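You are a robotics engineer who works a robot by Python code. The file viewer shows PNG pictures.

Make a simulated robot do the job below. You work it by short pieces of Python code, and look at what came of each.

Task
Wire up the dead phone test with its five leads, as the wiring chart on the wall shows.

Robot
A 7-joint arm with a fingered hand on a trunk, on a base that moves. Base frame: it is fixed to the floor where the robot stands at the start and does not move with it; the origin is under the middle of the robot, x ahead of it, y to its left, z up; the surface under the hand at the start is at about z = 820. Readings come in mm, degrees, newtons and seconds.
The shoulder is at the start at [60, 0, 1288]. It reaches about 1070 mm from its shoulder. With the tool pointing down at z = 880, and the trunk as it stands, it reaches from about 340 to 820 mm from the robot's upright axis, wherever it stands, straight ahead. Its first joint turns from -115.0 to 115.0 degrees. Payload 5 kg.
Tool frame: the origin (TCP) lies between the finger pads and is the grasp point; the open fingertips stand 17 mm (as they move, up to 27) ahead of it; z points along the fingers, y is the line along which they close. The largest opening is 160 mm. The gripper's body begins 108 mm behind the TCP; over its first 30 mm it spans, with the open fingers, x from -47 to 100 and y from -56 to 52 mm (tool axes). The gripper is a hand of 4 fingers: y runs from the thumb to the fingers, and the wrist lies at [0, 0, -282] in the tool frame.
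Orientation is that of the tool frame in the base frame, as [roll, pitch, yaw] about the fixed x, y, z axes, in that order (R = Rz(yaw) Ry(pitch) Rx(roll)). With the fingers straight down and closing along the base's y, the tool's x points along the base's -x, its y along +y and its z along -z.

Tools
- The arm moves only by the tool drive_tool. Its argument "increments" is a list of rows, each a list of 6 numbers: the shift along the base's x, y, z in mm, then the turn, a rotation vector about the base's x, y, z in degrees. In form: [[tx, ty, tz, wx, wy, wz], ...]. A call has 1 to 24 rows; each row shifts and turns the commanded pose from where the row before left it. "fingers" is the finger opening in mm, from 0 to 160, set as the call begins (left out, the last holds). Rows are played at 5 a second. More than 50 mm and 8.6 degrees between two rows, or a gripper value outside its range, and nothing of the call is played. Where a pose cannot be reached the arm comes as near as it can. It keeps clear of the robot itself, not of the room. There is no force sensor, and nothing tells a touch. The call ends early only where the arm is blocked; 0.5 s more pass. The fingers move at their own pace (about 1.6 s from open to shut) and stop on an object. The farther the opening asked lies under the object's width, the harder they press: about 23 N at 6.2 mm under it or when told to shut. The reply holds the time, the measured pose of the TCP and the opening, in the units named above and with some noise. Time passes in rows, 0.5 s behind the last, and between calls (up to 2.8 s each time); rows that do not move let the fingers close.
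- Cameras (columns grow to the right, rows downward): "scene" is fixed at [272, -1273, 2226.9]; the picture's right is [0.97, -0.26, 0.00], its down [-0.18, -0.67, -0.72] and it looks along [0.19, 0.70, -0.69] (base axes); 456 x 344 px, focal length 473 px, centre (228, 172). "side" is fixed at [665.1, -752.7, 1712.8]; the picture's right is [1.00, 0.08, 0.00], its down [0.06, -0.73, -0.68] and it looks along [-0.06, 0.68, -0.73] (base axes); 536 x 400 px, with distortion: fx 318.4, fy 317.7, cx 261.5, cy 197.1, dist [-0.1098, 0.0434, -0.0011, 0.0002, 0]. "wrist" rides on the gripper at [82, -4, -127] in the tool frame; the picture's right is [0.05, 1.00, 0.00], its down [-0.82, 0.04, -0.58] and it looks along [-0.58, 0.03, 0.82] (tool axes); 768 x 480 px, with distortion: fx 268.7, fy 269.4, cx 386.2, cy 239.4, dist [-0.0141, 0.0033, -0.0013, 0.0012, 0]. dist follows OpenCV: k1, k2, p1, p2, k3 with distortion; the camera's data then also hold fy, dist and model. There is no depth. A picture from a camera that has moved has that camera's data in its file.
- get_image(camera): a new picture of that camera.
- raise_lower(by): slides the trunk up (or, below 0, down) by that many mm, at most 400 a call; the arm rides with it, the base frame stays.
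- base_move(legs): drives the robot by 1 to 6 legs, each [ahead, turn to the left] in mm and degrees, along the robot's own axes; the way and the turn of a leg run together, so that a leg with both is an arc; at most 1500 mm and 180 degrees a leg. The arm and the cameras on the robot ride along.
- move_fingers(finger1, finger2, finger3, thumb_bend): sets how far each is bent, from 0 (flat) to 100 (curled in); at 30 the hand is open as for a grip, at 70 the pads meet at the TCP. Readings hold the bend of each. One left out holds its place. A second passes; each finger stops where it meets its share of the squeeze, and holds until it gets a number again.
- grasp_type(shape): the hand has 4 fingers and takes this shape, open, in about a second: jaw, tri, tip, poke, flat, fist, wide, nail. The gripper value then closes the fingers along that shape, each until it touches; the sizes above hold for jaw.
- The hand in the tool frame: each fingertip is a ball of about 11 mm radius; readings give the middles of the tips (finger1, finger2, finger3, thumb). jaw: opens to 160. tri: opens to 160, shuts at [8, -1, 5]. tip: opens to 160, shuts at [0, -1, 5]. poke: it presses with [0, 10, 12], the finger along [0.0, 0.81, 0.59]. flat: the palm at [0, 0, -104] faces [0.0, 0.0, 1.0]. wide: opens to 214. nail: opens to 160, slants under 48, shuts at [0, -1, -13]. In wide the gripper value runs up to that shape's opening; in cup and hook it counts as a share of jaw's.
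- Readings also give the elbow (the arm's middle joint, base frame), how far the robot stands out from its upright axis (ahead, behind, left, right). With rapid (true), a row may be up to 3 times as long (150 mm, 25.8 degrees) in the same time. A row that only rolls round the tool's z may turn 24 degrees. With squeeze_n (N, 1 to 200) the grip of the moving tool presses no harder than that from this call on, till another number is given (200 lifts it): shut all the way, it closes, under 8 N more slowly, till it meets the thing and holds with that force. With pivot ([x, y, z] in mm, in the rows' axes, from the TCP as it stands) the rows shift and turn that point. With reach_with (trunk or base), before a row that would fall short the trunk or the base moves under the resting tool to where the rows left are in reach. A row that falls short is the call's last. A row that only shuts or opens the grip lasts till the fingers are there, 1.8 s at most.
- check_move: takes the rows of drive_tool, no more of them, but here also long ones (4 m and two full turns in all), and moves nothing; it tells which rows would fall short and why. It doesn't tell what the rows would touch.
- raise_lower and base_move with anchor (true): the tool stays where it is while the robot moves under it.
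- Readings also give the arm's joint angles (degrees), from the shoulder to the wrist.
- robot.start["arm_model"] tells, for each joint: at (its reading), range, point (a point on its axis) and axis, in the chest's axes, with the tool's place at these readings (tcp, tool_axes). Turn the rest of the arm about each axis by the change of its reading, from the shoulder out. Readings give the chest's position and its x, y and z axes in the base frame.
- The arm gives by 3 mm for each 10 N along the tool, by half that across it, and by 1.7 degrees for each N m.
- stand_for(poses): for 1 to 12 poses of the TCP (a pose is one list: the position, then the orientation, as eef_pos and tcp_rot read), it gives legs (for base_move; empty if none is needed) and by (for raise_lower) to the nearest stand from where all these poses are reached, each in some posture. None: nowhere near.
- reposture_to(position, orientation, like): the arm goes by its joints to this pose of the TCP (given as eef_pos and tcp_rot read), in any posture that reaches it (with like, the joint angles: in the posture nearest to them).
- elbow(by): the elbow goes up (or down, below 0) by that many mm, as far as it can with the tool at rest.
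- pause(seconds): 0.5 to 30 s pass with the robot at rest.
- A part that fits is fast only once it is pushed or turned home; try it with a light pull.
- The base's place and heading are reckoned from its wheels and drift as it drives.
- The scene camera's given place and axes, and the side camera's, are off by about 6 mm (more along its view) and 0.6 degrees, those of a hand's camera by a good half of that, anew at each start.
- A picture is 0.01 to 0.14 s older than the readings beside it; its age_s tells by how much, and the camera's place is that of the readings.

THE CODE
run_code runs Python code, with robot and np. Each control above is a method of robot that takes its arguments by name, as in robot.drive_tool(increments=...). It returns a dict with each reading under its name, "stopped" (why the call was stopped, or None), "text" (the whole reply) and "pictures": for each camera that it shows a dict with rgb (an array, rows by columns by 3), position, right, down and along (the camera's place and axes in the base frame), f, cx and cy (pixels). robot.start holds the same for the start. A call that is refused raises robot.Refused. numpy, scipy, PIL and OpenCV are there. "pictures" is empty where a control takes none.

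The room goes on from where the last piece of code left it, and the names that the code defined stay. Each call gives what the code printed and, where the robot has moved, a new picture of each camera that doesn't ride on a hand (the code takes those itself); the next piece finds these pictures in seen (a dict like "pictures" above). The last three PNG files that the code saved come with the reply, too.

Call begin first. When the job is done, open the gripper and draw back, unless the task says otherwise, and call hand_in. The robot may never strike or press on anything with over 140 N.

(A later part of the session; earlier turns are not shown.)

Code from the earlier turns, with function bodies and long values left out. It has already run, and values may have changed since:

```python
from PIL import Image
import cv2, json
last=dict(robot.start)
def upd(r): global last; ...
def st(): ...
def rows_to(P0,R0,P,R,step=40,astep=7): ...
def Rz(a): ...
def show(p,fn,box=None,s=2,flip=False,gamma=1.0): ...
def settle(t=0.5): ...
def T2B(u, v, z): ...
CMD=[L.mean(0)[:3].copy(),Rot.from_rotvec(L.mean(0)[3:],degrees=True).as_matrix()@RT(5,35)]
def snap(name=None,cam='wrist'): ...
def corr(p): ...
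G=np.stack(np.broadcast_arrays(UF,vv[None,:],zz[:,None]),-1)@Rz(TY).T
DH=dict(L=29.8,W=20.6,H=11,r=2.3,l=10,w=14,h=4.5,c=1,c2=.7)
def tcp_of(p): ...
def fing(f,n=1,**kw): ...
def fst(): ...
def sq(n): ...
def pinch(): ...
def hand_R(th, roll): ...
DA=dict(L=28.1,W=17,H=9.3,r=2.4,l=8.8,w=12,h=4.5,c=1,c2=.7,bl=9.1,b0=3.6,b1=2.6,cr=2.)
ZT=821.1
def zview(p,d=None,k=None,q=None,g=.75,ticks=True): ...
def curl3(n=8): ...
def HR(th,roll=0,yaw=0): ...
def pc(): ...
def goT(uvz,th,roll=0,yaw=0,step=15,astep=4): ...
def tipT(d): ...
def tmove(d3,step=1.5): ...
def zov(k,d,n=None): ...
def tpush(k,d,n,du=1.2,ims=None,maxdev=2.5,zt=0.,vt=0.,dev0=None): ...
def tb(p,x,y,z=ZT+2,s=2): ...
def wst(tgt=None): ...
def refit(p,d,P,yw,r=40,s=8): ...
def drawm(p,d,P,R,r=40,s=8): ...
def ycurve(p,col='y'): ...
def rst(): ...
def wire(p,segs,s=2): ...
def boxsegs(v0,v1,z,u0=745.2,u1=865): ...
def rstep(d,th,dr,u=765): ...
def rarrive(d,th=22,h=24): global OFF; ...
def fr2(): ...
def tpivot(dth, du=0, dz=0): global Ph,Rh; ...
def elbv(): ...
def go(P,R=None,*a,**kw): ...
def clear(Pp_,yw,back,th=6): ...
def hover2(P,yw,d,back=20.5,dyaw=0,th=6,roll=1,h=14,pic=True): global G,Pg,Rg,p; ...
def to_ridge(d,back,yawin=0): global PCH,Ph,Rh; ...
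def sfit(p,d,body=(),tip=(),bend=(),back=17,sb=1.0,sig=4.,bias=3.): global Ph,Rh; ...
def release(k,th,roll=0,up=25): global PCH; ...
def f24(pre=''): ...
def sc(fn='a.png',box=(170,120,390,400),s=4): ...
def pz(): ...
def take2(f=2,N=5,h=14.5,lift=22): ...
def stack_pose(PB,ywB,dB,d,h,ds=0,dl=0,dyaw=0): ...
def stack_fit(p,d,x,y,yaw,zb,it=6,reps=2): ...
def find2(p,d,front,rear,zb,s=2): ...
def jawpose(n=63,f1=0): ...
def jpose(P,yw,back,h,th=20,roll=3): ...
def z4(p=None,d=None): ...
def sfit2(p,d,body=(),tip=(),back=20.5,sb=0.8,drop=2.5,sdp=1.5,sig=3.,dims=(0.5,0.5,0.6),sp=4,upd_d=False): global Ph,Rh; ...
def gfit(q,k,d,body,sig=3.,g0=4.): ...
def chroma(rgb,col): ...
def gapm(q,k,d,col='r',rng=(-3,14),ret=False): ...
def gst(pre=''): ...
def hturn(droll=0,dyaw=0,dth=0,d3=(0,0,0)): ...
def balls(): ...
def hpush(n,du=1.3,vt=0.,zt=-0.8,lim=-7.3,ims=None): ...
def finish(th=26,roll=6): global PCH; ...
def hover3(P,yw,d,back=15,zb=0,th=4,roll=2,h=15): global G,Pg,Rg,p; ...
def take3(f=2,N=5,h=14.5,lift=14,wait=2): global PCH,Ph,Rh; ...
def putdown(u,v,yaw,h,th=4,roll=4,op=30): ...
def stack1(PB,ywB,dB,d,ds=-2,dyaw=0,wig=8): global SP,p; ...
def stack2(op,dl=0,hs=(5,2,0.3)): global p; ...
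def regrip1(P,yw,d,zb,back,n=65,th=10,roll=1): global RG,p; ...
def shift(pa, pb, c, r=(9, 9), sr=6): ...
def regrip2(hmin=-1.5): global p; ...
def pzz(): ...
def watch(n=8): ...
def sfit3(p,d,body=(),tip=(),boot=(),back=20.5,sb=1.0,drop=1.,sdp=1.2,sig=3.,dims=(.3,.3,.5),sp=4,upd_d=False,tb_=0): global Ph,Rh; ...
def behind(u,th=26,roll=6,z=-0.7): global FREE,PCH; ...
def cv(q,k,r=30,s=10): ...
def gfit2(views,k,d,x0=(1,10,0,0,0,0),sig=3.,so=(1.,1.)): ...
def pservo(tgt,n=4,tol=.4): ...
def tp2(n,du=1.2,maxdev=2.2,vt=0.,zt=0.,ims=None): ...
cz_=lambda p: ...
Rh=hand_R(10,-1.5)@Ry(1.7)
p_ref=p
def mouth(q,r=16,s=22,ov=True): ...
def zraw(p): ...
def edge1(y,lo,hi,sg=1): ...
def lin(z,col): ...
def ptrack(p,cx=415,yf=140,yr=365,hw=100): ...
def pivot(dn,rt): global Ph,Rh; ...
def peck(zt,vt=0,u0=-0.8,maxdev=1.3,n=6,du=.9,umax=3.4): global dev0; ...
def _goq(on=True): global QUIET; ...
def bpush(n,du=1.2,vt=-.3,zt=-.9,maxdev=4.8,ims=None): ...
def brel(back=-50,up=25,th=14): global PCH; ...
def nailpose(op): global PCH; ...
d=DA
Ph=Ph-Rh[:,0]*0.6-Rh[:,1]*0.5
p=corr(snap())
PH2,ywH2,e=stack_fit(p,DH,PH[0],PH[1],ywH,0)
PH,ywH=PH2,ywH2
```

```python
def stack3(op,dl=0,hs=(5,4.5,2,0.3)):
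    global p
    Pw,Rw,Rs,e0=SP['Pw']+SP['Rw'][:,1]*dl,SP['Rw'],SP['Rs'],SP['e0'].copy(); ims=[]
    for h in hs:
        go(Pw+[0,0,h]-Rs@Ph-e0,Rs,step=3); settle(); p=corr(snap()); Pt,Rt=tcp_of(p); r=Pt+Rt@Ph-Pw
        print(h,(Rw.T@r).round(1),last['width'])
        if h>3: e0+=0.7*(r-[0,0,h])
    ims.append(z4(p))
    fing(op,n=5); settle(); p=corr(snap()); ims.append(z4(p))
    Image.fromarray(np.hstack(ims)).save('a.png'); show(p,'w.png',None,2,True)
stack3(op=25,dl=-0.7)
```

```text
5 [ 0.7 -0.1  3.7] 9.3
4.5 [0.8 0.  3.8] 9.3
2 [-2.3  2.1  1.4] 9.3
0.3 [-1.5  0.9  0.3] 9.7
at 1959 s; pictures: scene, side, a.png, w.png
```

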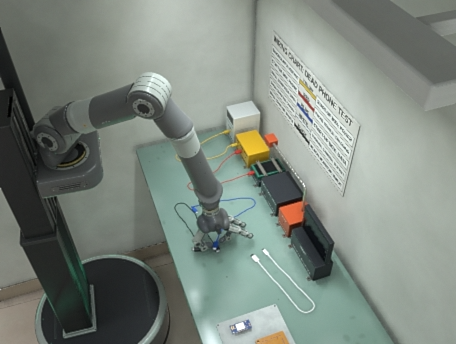

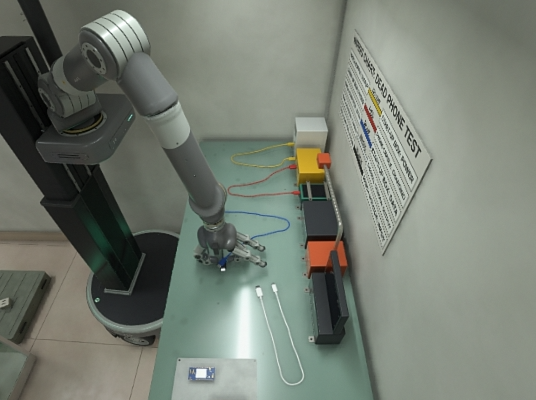

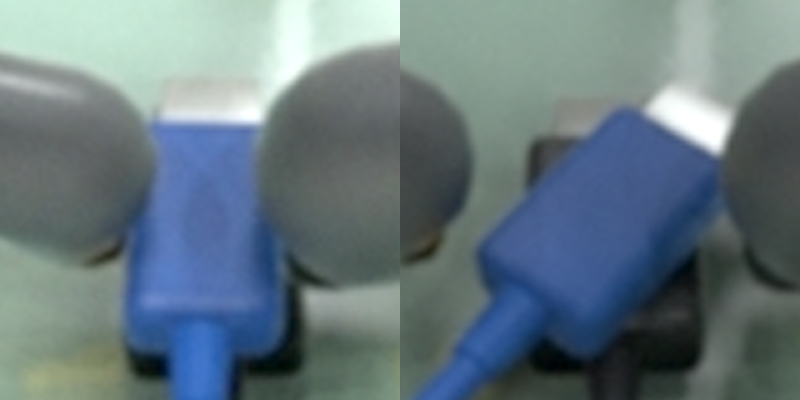

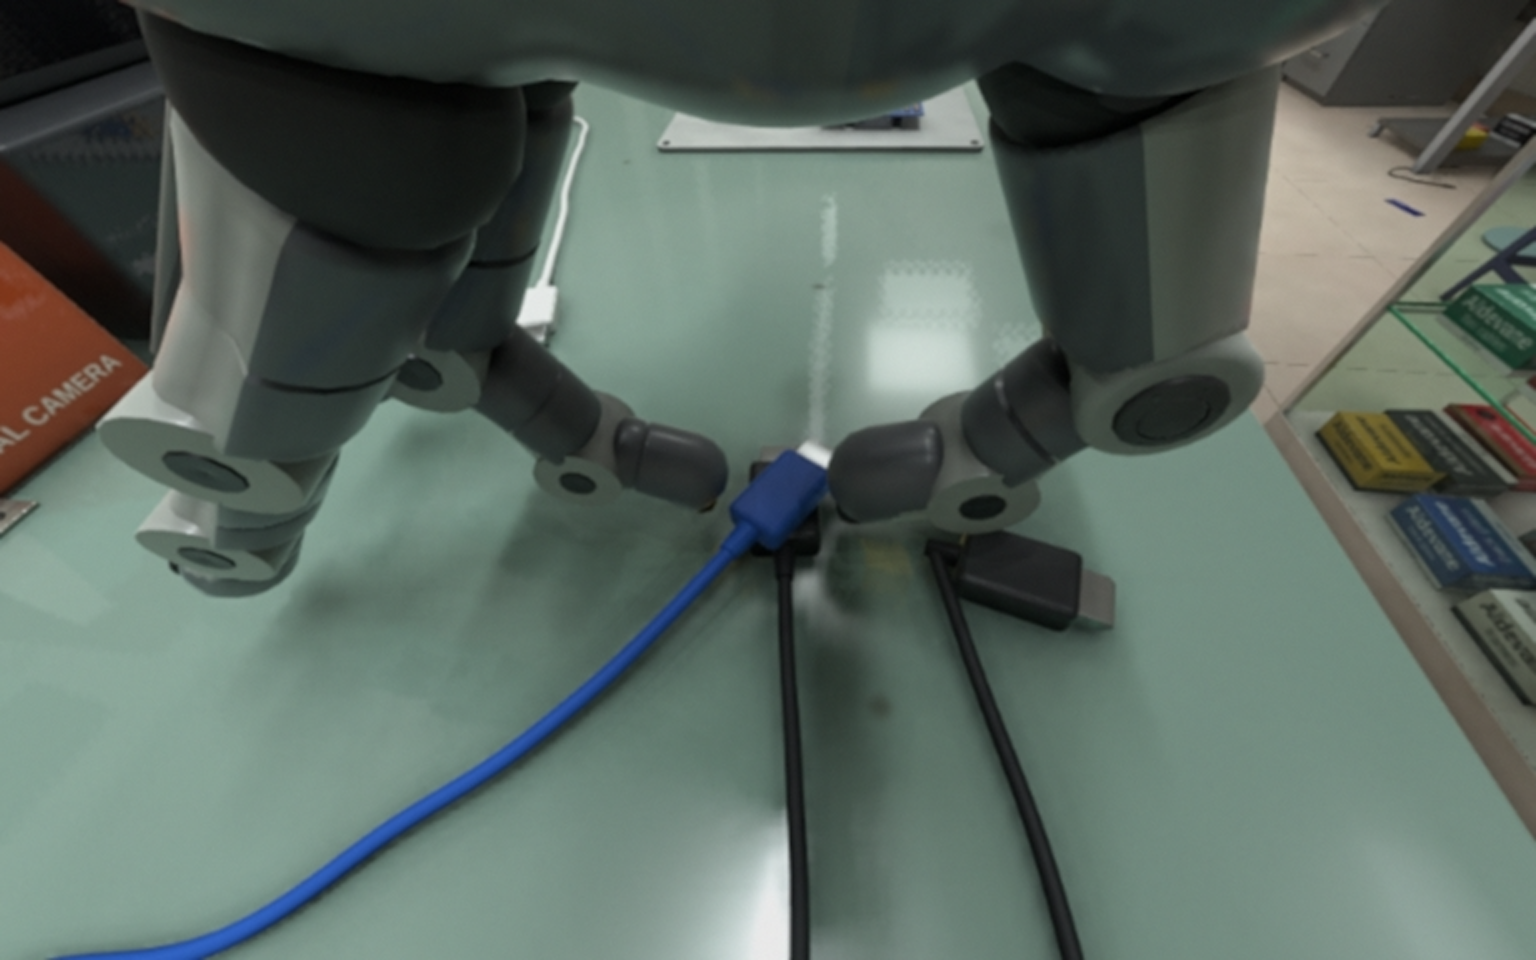

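```python
def box_d(Pts,cx,hx,hy,z0,z1,r=0):
    q_=np.abs(Pts-[cx,0,(z0+z1)/2])-np.array([hx,hy,(z1-z0)/2])+r
    return np.linalg.norm(np.maximum(q_,0),axis=1)+np.minimum(q_.max(1),0)-r
def riser_d(Pts,B):
    zc=B['H']/2; dd=np.minimum(box_d(Pts,-B['L']/2,B['L']/2,B['W']/2,0,B['H'],1.5),box_d(Pts,B['l']/2,B['l']/2,B['w']/2,zc-B['h']/2,zc+B['h']/2))
    x=np.clip(Pts[:,0],-B['L']-80,-B['L']); rad=np.where(x>-B['L']-9,3.,2.)
    return np.minimum(dd,np.linalg.norm(Pts-np.c_[x,0*x,0*x+zc],axis=1)-rad)
def plan_stack(dT,B,psi,com=None):
    # rear-face centre (x,y) of the top plug in the riser's frame
    com=dT['L']*.5 if com is None else com; a=Rz(psi)[:,0]; l=Rz(psi)[:,1]; z=max(B['H']+dT['H']/2,13.3); best=None
    for x in np.arange(-50,20,.5):
        for y in np.arange(-25,25,.5):
            r=np.array([x,y,z]); c=r+a*com
            sup=min(c[0]+B['L']-1.5,-1.5-c[0],B['W']/2-2-abs(c[1]))
            if sup<1: continue
            cl=1e9
            for s,R_ in ((1,11),(-1,13)):
                pts=np.array([r-a*9.5+l*s*(R_+g)+[0,0,up] for g,up in ((0,0),(4,0),(8,0),(18,8),(28,17))])
                cl=min(cl,(riser_d(pts,B)-R_).min())
            sc_=min(cl*1.5+3,sup)
            if best is None or sc_>best[0]: best=(sc_,x,y,round(cl,1),round(sup,1))
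    return best
for psi in (0,-10,-20,-30,-40,-50,-60,-75,-90,180): print(psi,plan_stack(DA,DH,psi))
```

```text
0 (np.float64(5.044198755117352), np.float64(-37.0), np.float64(-0.5), np.float64(1.4), np.float64(5.2))
-10 (np.float64(4.383685607764665), np.float64(-37.5), np.float64(-1.5), np.float64(1.0), np.float64(4.4))
-20 (np.float64(2.0078329597412017), np.float64(-39.0), np.float64(-1.5), np.float64(-0.7), np.float64(2.0))
-30 (np.float64(-1.8535749817874114), np.float64(-39.0), np.float64(0.0), np.float64(-3.2), np.float64(1.3))
-40 (np.float64(-2.2483715985242876), np.float64(-37.5), np.float64(16.0), np.float64(-3.5), np.float64(1.2))
-50 (np.float64(1.9595084260005784), np.float64(-35.0), np.float64(17.0), np.float64(-0.4), np.float64(2.0))
-60 (np.float64(4.850743493660463), np.float64(-30.0), np.float64(15.5), np.float64(1.5), np.float64(4.9))
-75 (np.float64(6.901467012601575), np.float64(-25.0), np.float64(14.5), np.float64(2.9), np.float64(6.9))
-90 (np.float64(7.215), np.float64(-21.0), np.float64(15.0), np.float64(3.2), np.float64(7.2))
180 (np.float64(3.420937474029034), np.float64(8.5), np.float64(1.5), np.float64(0.3), np.float64(3.9))
at 1959 s; pictures: none, as the robot has not moved
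```

```python
fing(34,n=4); go(CMD[0]+[0,0,30],CMD[1],step=6); sq(200); fing(25,n=4); PCH=pinch()
goT((480,-275,880),3,3,-122,step=10,astep=6); settle(); p=corr(snap()); show(p,'w.png',None,2,True); st()
```

```text
t 1966.0 pos [505.2, -233.1, 868.6] rot [176.8, 2.9, 63.3] w 24.0 J [29.0, 49.9, 3.5, 111.2, -24.5, 19.3, 13.6] elb [342.4, -155.3, 1507.0] chest [0.7, -1.4, 1287.9]
at 1966 s; pictures: scene, side, w.png
```

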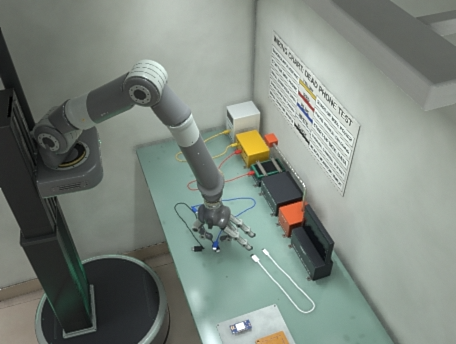

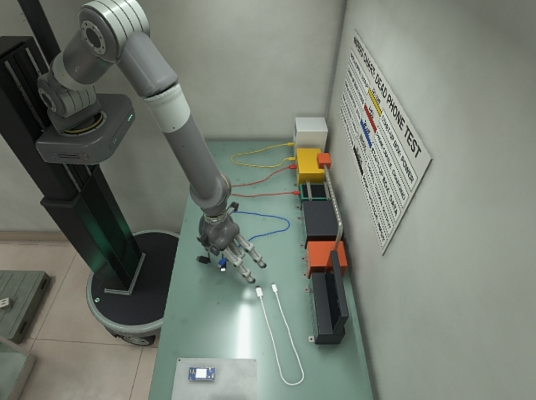

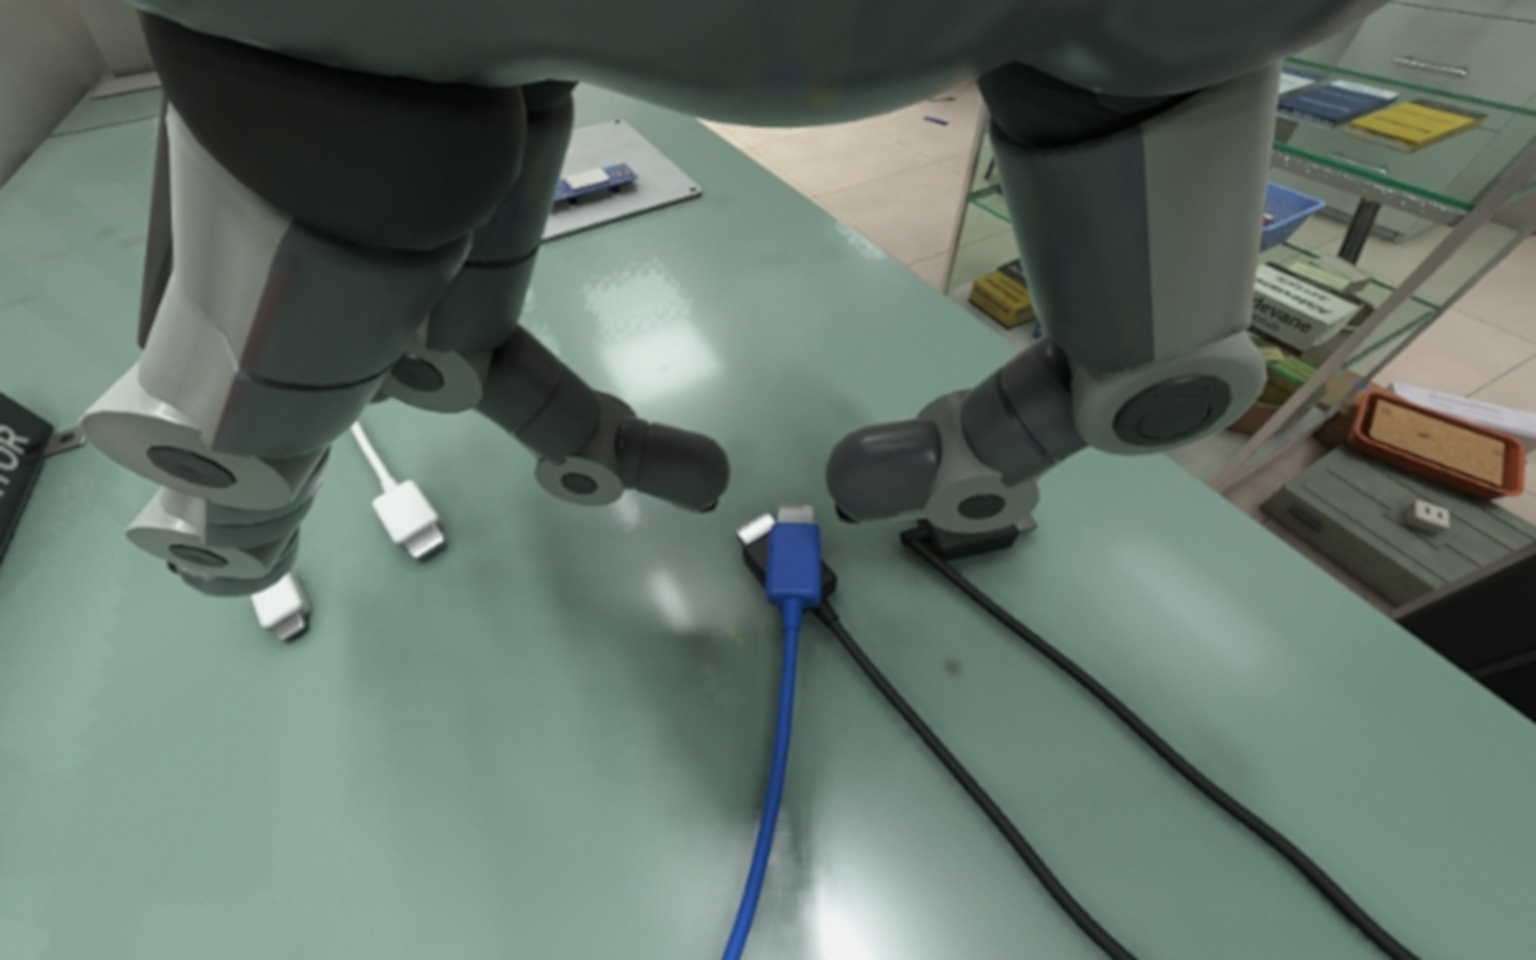

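```python
P,yw=find2(p,d,(797,524),(793,593),10.8); hover3(P,yw,d,back=15,zb=10.8,roll=2.5)
print(last['width'])
```

```text
click [ 493.8 -244.4  840.5] -118.9 len 25.2
plug [ 494.5  -245.04  836.  ] yaw -117.1 e 5.3
seen [ 472.4 -286.6  836. ] -122.0 e 5.3 shift [1.  0.7 0. ] off [ 2.8 -1.5  0. ]
t 1968.0 pos [503.2, -233.3, 844.9] rot [177.4, 3.9, 63.4] w 24.0 J [27.0, 53.0, 1.8, 109.6, -24.4, 18.2, 15.0] elb [356.9, -147.0, 1489.4] chest [0.7, -1.3, 1287.9]
24.0
at 1968 s; pictures: scene, side, b.png
```

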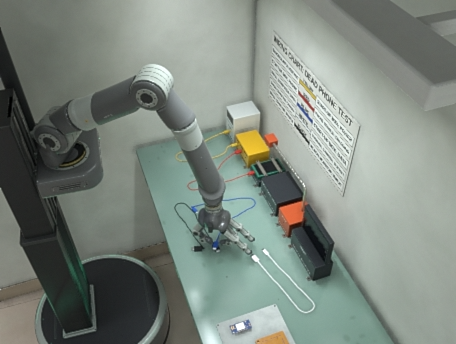

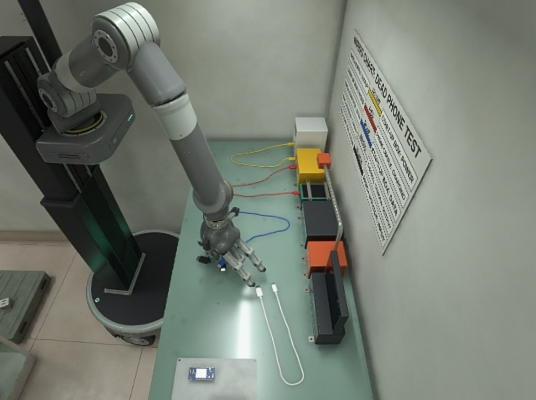

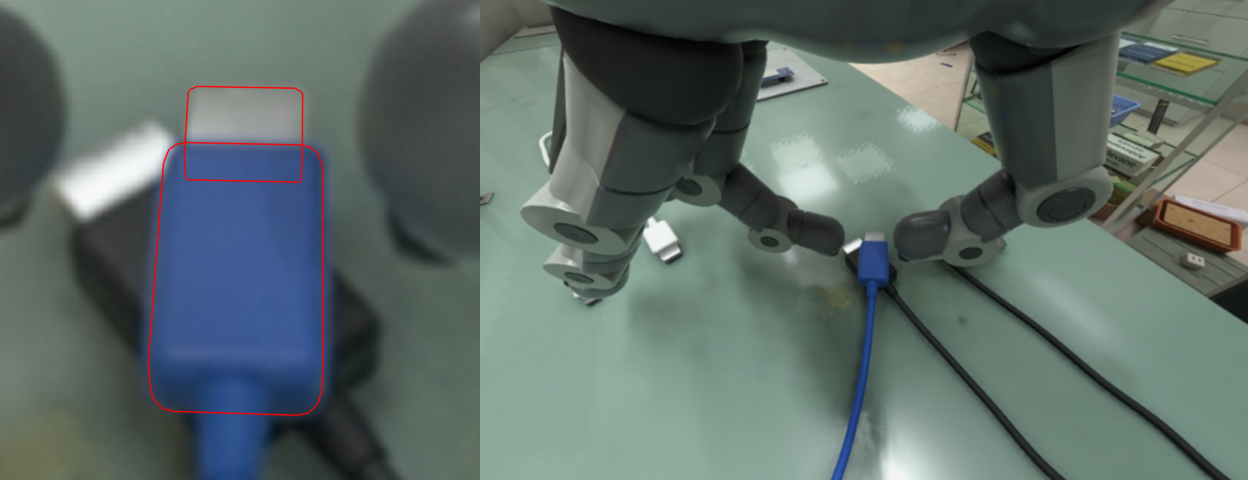

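```python
for yw_ in (-150,-165,-175):
    R=HR(4,3,yw_); Pn=T2B(490,-275,850)-R@PCH; rows=rows_to(CMD[0],CMD[1],Pn,R,20,7); print(yw_,robot.check_move(increments=[list(r) for r in rows])['text'][:200])
```

```text
-150 every row is in reach
fingertips at the last pose, as now bent (base frame): [[612.0, -316.0, 858.0], [528.0, -250.0, 851.0], [563.0, -350.0, 862.0], [500.0, -211.0, 850.0]]
-165 every row is in reach
fingertips at the last pose, as now bent (base frame): [[586.0, -338.0, 858.0], [523.0, -253.0, 851.0], [530.0, -358.0, 862.0], [506.0, -208.0, 851.0]]
-175 every row is in reach
fingertips at the last pose, as now bent (base frame): [[567.0, -349.0, 858.0], [519.0, -254.0, 851.0], [508.0, -359.0, 862.0], [510.0, -207.0, 850.0]]
at 1968 s; pictures: scene, side
```

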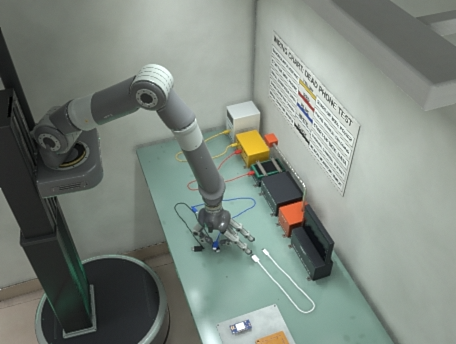

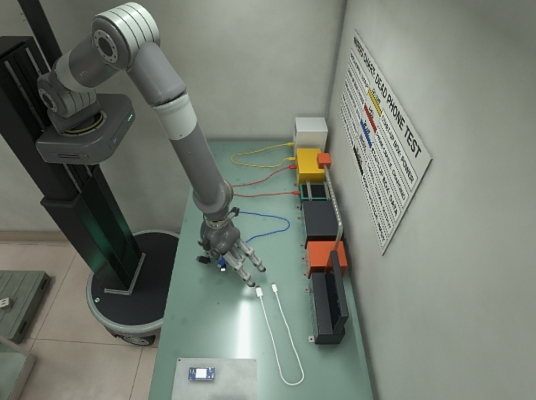

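```python
p=take3(f=2,N=5,h=14.6,lift=16)
Ph=Ph-Rh[:,0]*0.6-Rh[:,1]*0.5
goT((560,-300,866),4,3,-130,step=8); goT((570,-270,866),4,3,-160,step=8)
goT((500,-280,866),4,3,-160,step=8); settle(); fst()
p=corr(snap()); show(p,'w.png',None,2,True); sc('b.png',box=(190,150,330,300),s=6)
```

```text
dz -0.4 h 26.3
w 10.0 [13.0, 73.0, 12.0, 58.0]
w 9.5
  z [503.2, -231.5, 851.1] w 9.5 [22.0, 73.0, 22.0, 58.0] [[29.9, 101.2, 1.9], [-0.3, 14.4, -11.8], [-29.7, 101.2, 1.7], [0.7, -17.6, -13.9]]
  z [523.3, -236.7, 853.7] w 9.5 [22.0, 73.0, 22.0, 58.0] [[29.9, 101.2, 1.9], [-0.3, 14.4, -11.8], [-29.7, 101.2, 1.7], [0.7, -17.6, -13.9]]
at 1986 s; pictures: scene, side, a.png, w.png, b.png
```

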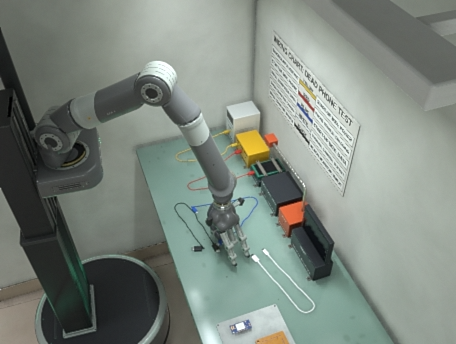

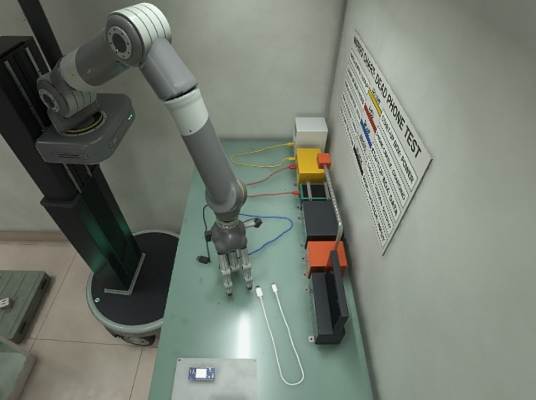

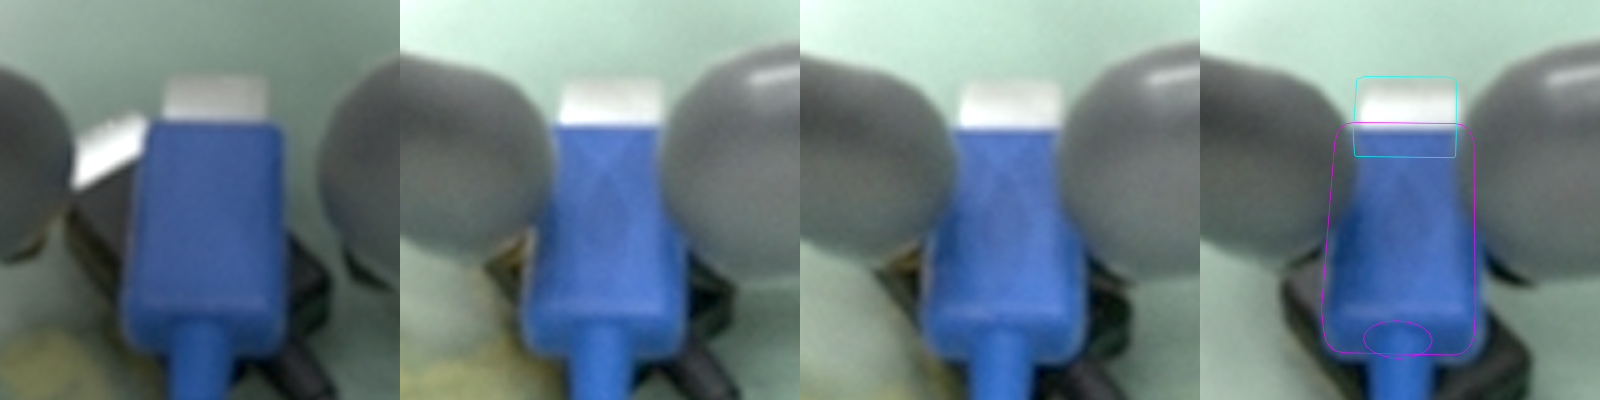

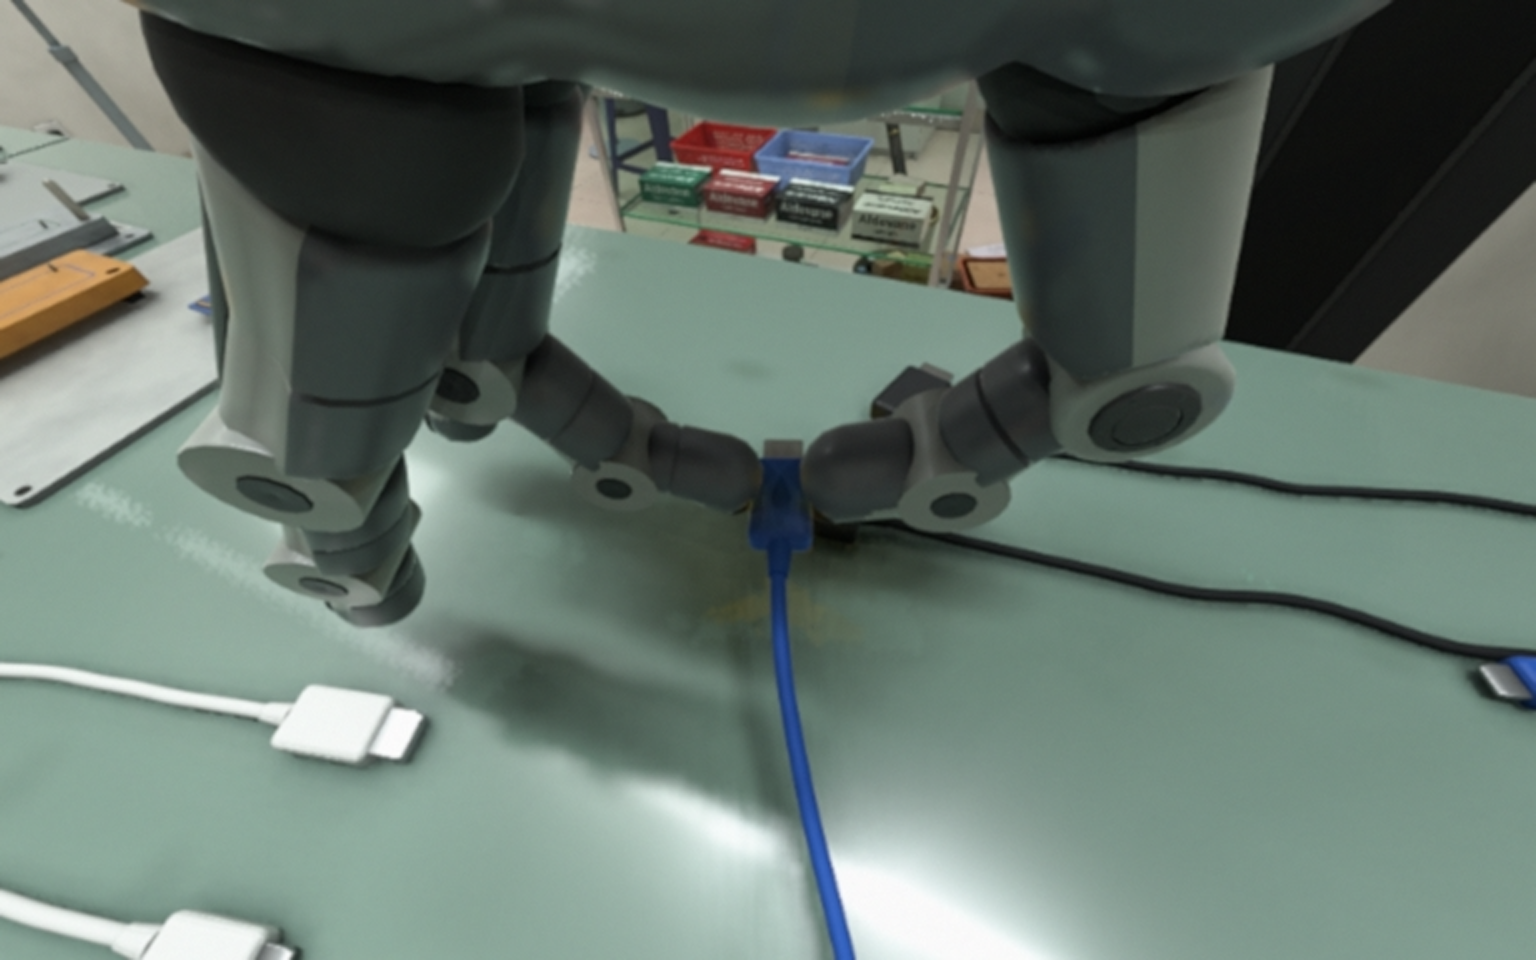

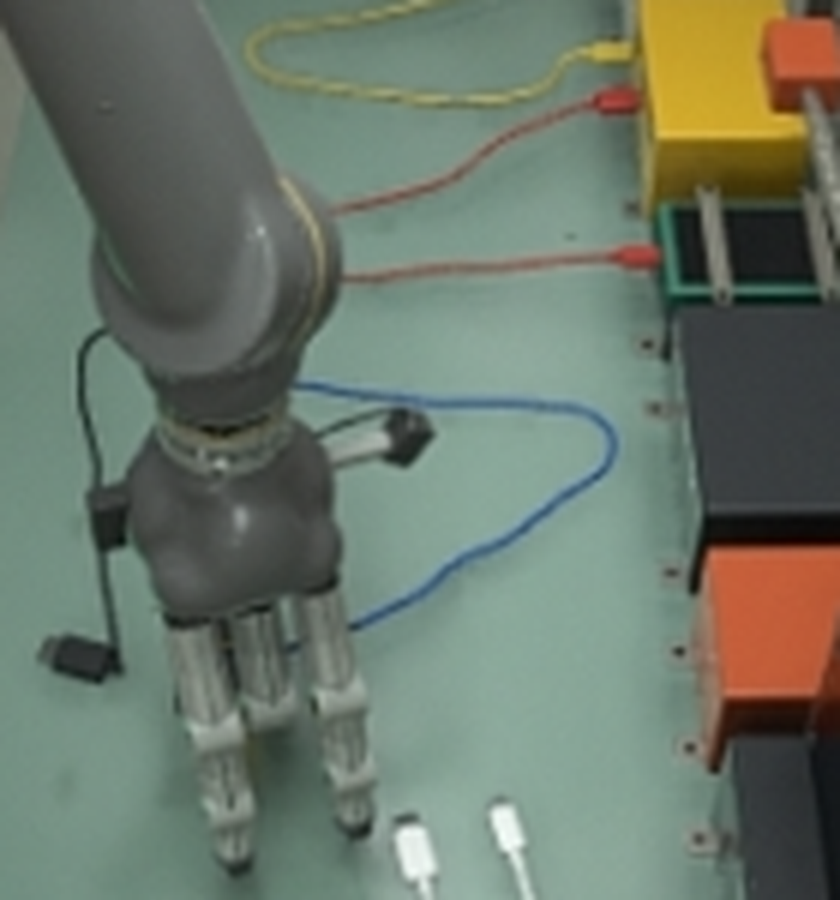

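```python
goT((468,-305,866),4,3,-153,step=8); settle(); p=corr(snap())
PH2,ywH2,e=stack_fit(p,DH,PH[0],PH[1],ywH,0); print(PH2-PH,ywH2-ywH,e)
Image.fromarray(np.hstack([drawm(p,DH,PH2,Rz(ywH2),r=40,s=6),cv2.resize(np.ascontiguousarray(p['rgb'][::-1,::-1]),(768,480))])).save('b.png')
print(plan_stack(DA,DH,-68))
```

```text
[-2.17  0.42  0.  ] -0.6840071018780804 4.2298241028627155
(np.float64(7.012650747382413), np.float64(-26.5), np.float64(14.0), np.float64(2.9), np.float64(7.0))
at 1988 s; pictures: scene, side, b.png
```

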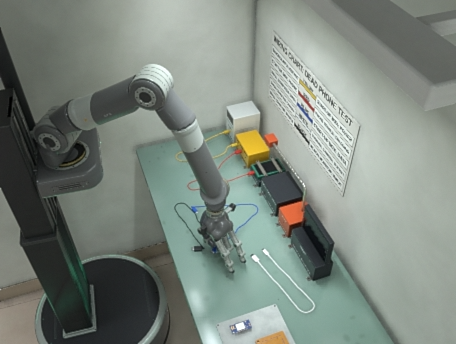

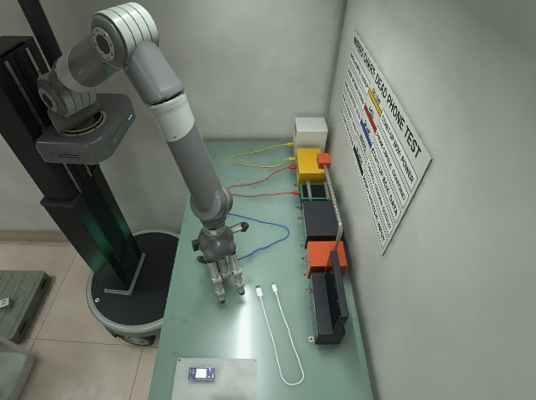

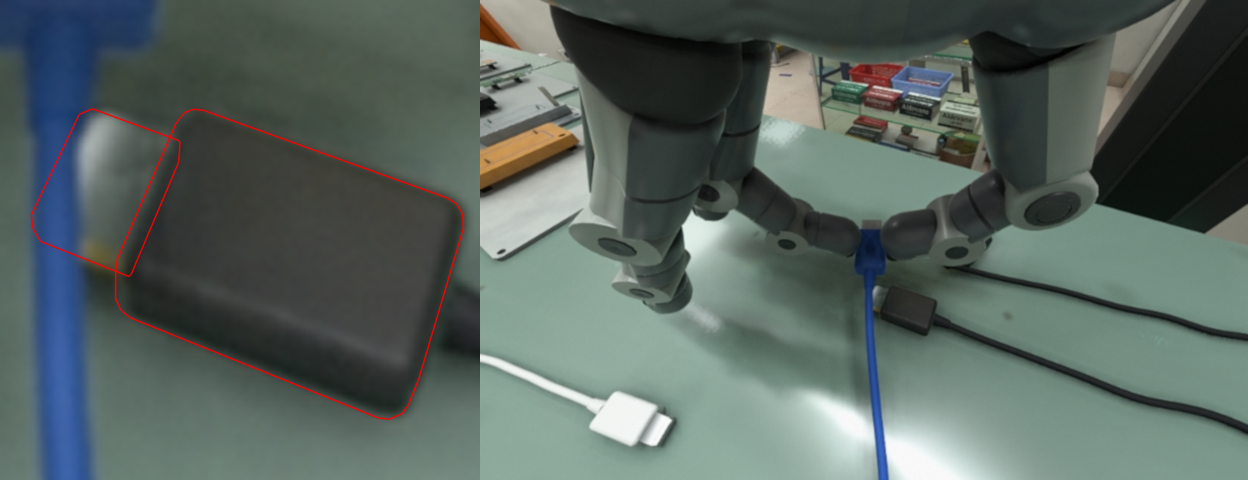

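```python
def stackX(PB,ywB,dB,d,psi,xr,yr,wig=6,via=None):
    global SP,p
    p=corr(snap()); off=tcp_of(p)[0]-CMD[0]
    Rw=Rz(ywB+psi); Rs=Rw@hand_R(G['th'],max(G['roll'],2.5)).T
    Pw=np.array([PB[0],PB[1],ZT+dB['H']+d['H']/2])+Rz(ywB)@np.array([xr,yr,0])+Rw[:,0]*d['L']
    go(Pw+[0,0,16]-Rw[:,0]*wig-Rs@Ph-off,Rs,step=8); go(Pw+[0,0,12]-Rs@Ph-off,Rs,step=4); settle()
    p=corr(snap()); Pt,Rt=tcp_of(p); print('rel',(Rw.T@(Pt+Rt@Ph-Pw)).round(1)); f24()
    SP=dict(Pw=Pw,Rw=Rw,Rs=Rs,e0=Pt-CMD[0],zb=dB['H'])
    Image.fromarray(np.hstack([drawm(p,dB,PB,Rz(ywB),r=45,s=6),cv2.resize(zview(p,d),(540,540),interpolation=cv2.INTER_AREA)])).save('b.png')
PH,ywH=PH2,ywH2
stackX(PH,ywH,DH,d,-68,-24.5,14.2,wig=15); stack3(op=28,hs=(6,2,0.5))
```

```text
rel [ 1.5  0.7 10.3]
 1991.3 [22.0, 73.0, 22.0, 58.0] [ -0.3  14.4 -11.8] [  0.7 -17.6 -13.9] gap 8.1
6 [-0.   0.4  6. ] 9.5
2 [ 1.2 -1.3  2.4] 9.5
0.5 [ 0.7 -0.3  1.4] 9.5
at 1998 s; pictures: scene, side, b.png, a.png, w.png
```

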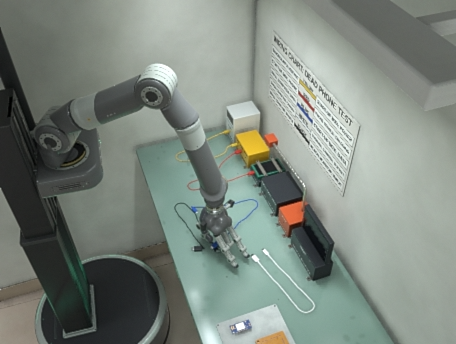

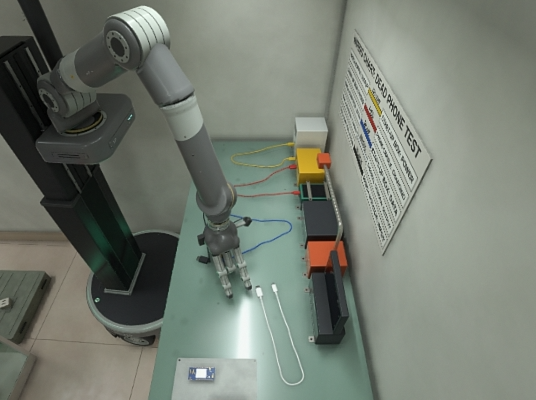

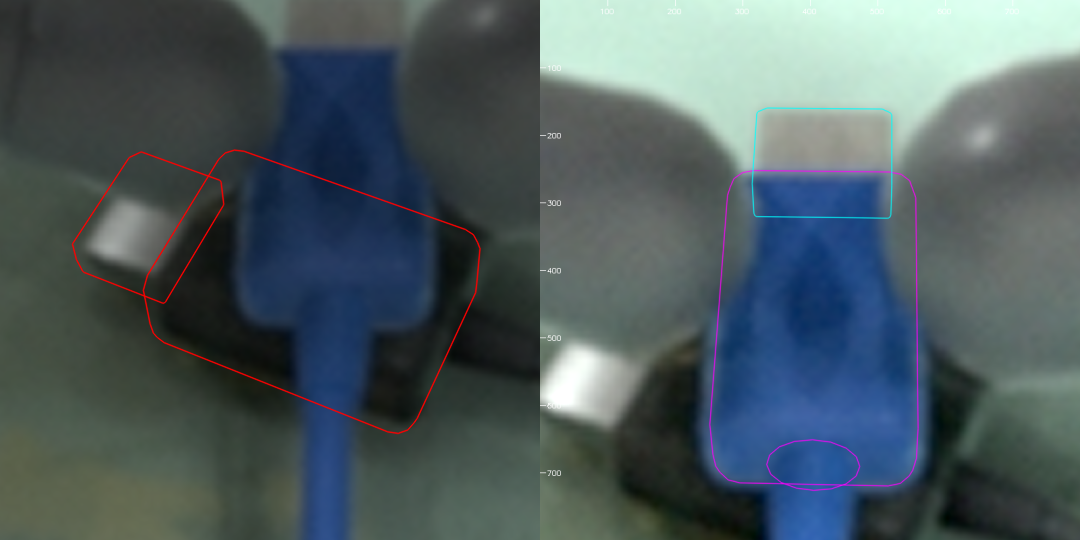

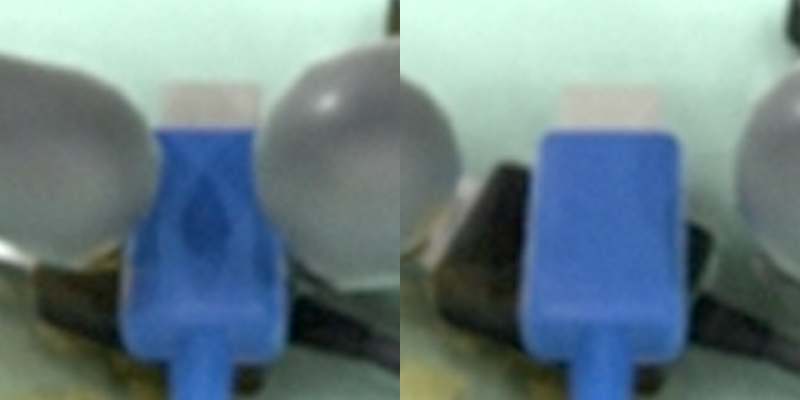

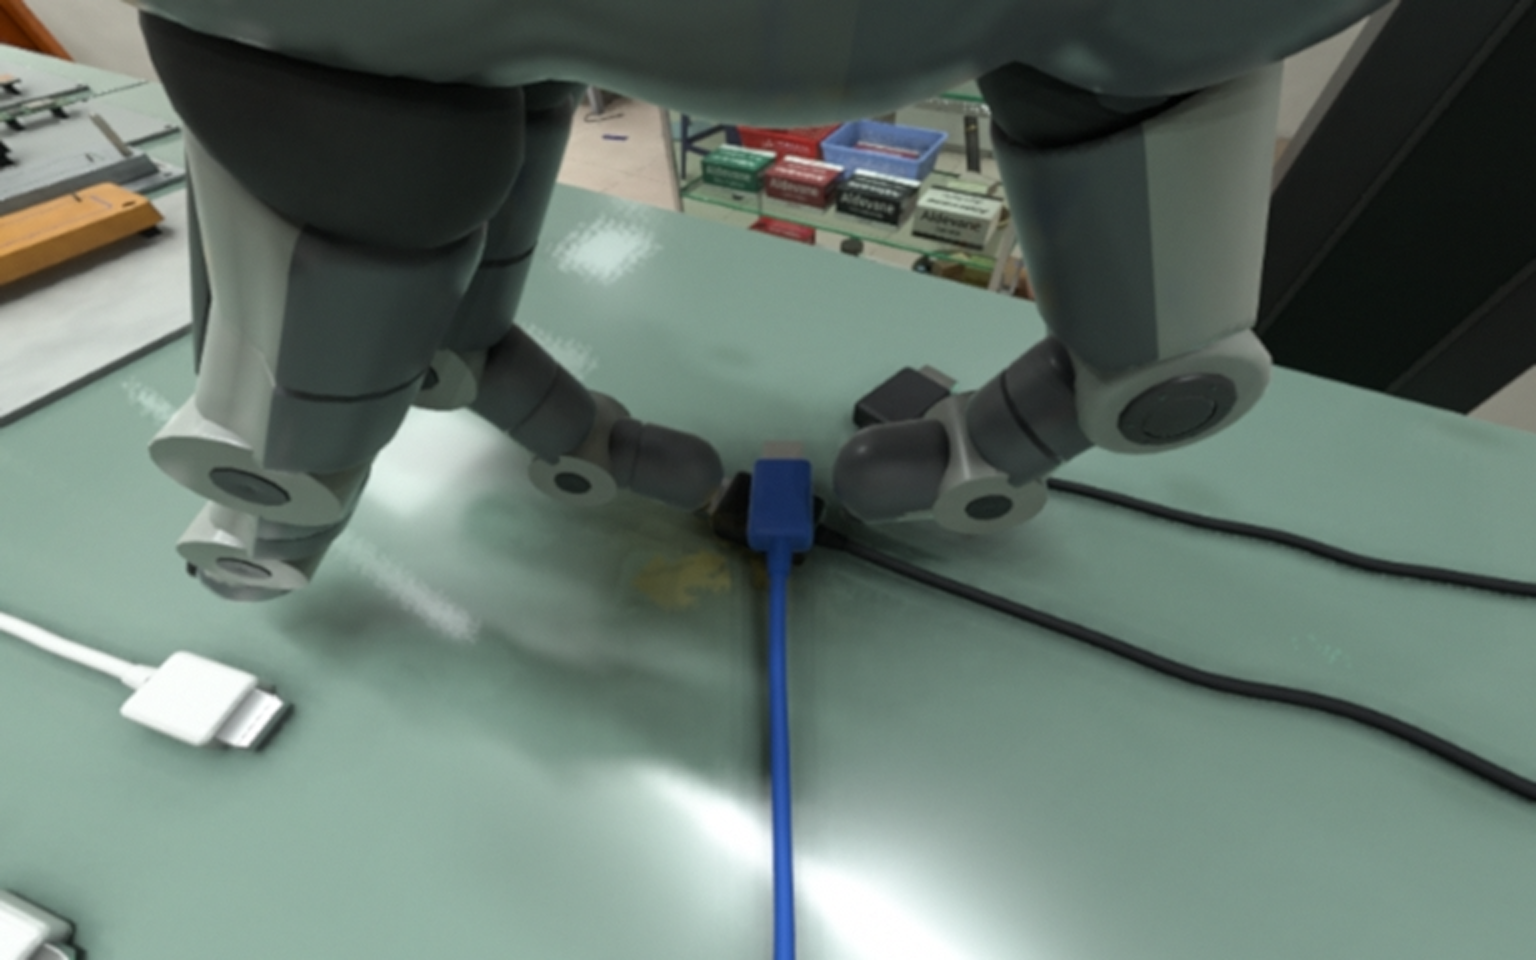

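```python
P,yw=find2(p,d,(782,461),(781,532),10.8)
regrip1(P,yw,d,10.8,back=36.6,n=66,th=10,roll=1); curl3(4); f24()
```

```text
click [ 488.1 -239.   840.5] -146.1 len 24.3
plug [ 487.57 -239.41  836.  ] yaw -147.2 e 3.3
  z [501.0, -231.1, 877.0] w 137.0 [0.0, 66.0, 100.0, 66.0] [[29.9, 125.9, -16.4], [0.4, 19.0, 6.7], [-29.9, -25.0, -52.4], [0.4, -21.5, 4.3]]
[-0.78  0.69  0.  ] -0.25482760233444424 4.5158872294211205 off [ 1.35 -2.6   2.69]
t 2013.5 pos [519.4, -220.5, 859.2] rot [178.9, 9.7, 33.3] w 137.0 J [17.0, 54.6, -4.8, 101.8, -17.9, 33.6, 36.6] elb [383.2, -101.5, 1480.2] chest [0.7, 0.5, 1287.6]
curl3 1  z [519.5, -220.6, 859.2] w 137.0 [0.0, 66.0, 100.0, 66.0] [[29.9, 125.9, -16.4], [0.4, 19.0, 6.7], [-29.9, -25.0, -52.4], [0.4, -21.5, 4.3]]
 2014.3 [0.0, 66.0, 100.0, 66.0] [ 0.4 19.   6.7] [  0.4 -21.5   4.3] gap 16.6
at 2014 s; pictures: scene, side, b.png
```

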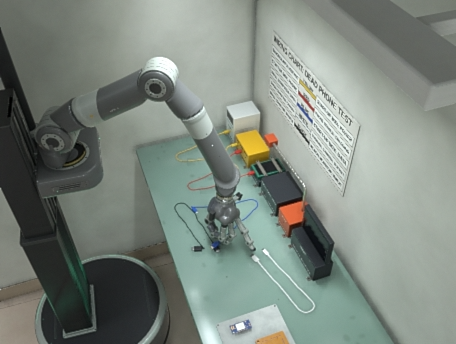

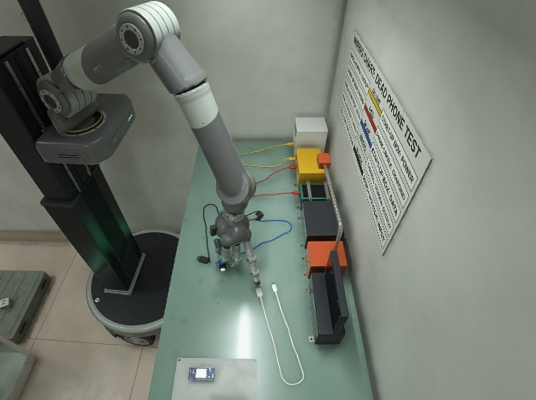

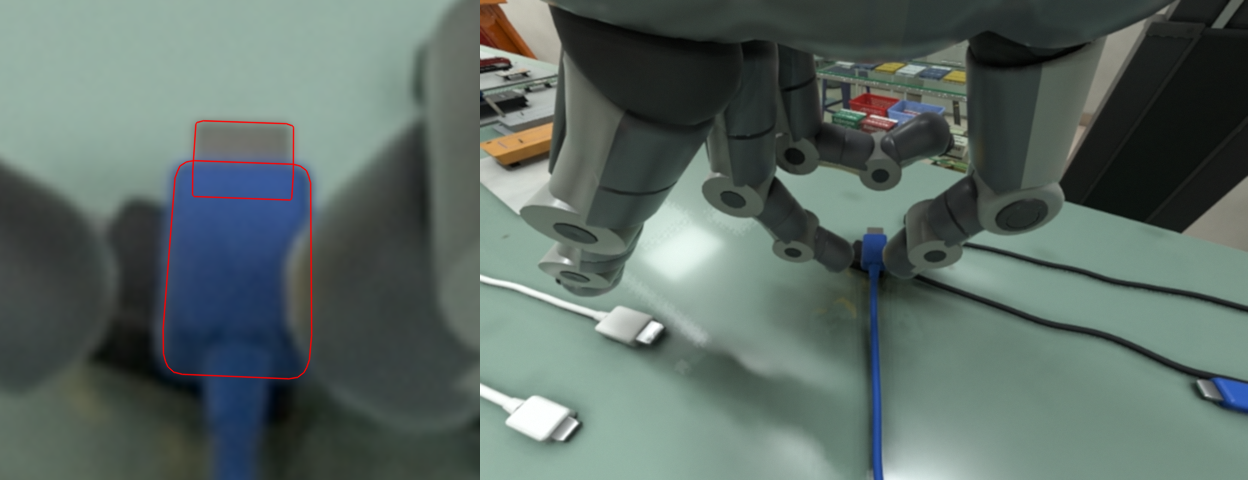

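```python
regrip2(hmin=0.5); f24(); print(pzz())
def relp():
    global p
    p=corr(snap()); Pt,Rt=tcp_of(p); r=(Rz(RG['yw']).T@(Pt+Rt@pc()-RG['P'])); print('pinch rel shoulder',r.round(1)); return r
relp()
```

```text
at 8: [-36.4   0.3   7. ] 0.1
h 5 dy 2.00 dx 0.75 | h 4 dy -0.02 dx 0.07 | h 3 dy 2.46 dx -0.15 | h 2 dy 0.75 dx 1.10 | h 1 dy 1.03 dx -0.80 | h 0 dy 0.77 dx 0.16 | 
contact est -1.0 cmd 0
 2022.8 [0.0, 66.0, 100.0, 66.0] [ 0.4 19.   6.7] [  0.4 -21.5   4.3] gap 16.6
13.507760144562894
pinch rel shoulder [-36.1  -0.   -0.1]
at 2023 s; pictures: scene, side, a.png
```

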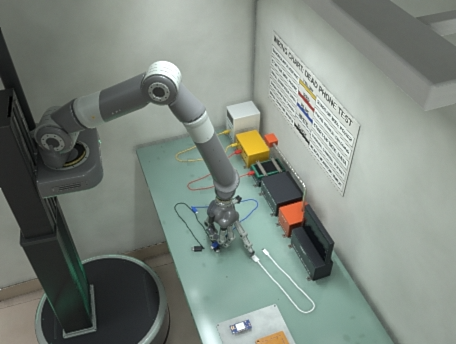

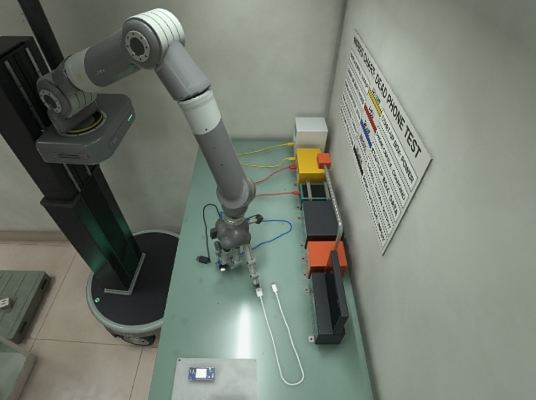

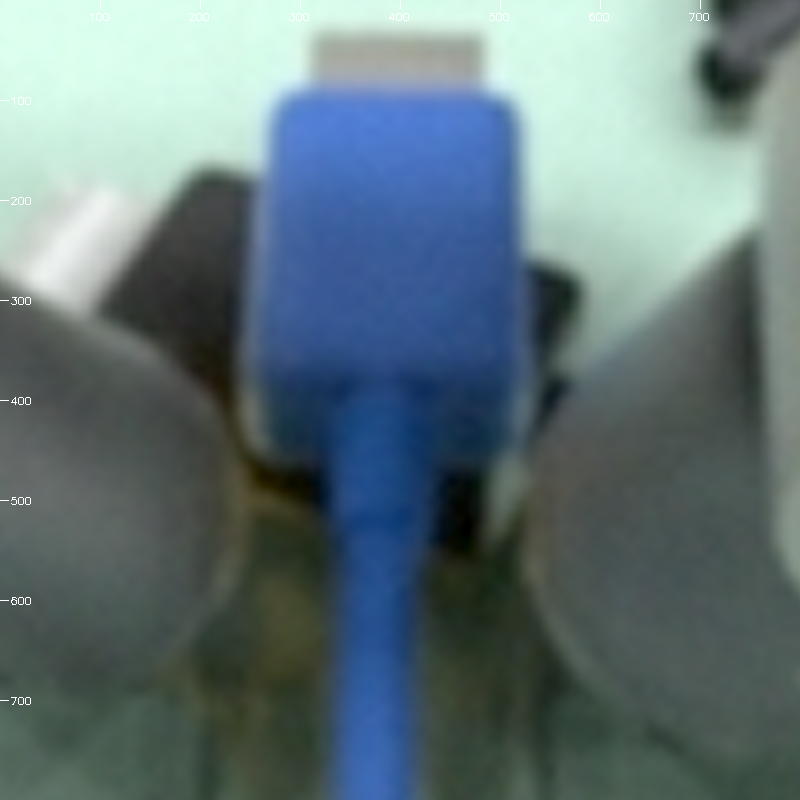

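```python
def bclose(steps=((68,68),(71,70)),lift=10):
    global p,p_open,p_shut,p_ref
    p_open=corr(snap()); ims=[z4(p_open)]
    for a_,b_ in steps:
        upd(robot.move_fingers(finger2=a_,thumb_bend=b_)); f24()
    watch(6); p_shut=corr(snap()); ims.append(z4(p_shut))
    go(CMD[0]+[0,0,3],CMD[1],step=1); settle(); ims.append(z4())
    go(CMD[0]+[0,0,lift-3],CMD[1],step=2); settle(2); f24(); p=p_ref=corr(snap()); ims.append(z4(p))
    Image.fromarray(np.hstack(ims)).save('a.png'); Image.fromarray(zview(p)).save('b.png')
bclose()
```

```text
2024.0 [0.0, 69.0, 100.0, 65.0] [ 0.2 12.9  6.3] [  0.6 -22.1   4.7] gap 11.0
 2025.3 [0.0, 72.0, 100.0, 37.0] [-0.3  7.5  3.7] [  0.2 -17.2   4.6] gap 0.7
(9.0 5.0|-11.0 1.4) (8.1 5.4|-9.7 1.6) (8.1 5.4|-9.7 1.6) (8.1 5.4|-9.7 1.6) (8.1 5.4|-9.7 1.6) (8.1 5.4|-9.7 1.6) [0.0, 71.0, 100.0, 38.0]
 2033.8 [0.0, 71.0, 100.0, 38.0] [-0.2  8.1  5.4] [ 0.2 -9.7  1.6] gap -5.8
at 2034 s; pictures: scene, side, a.png, b.png
```

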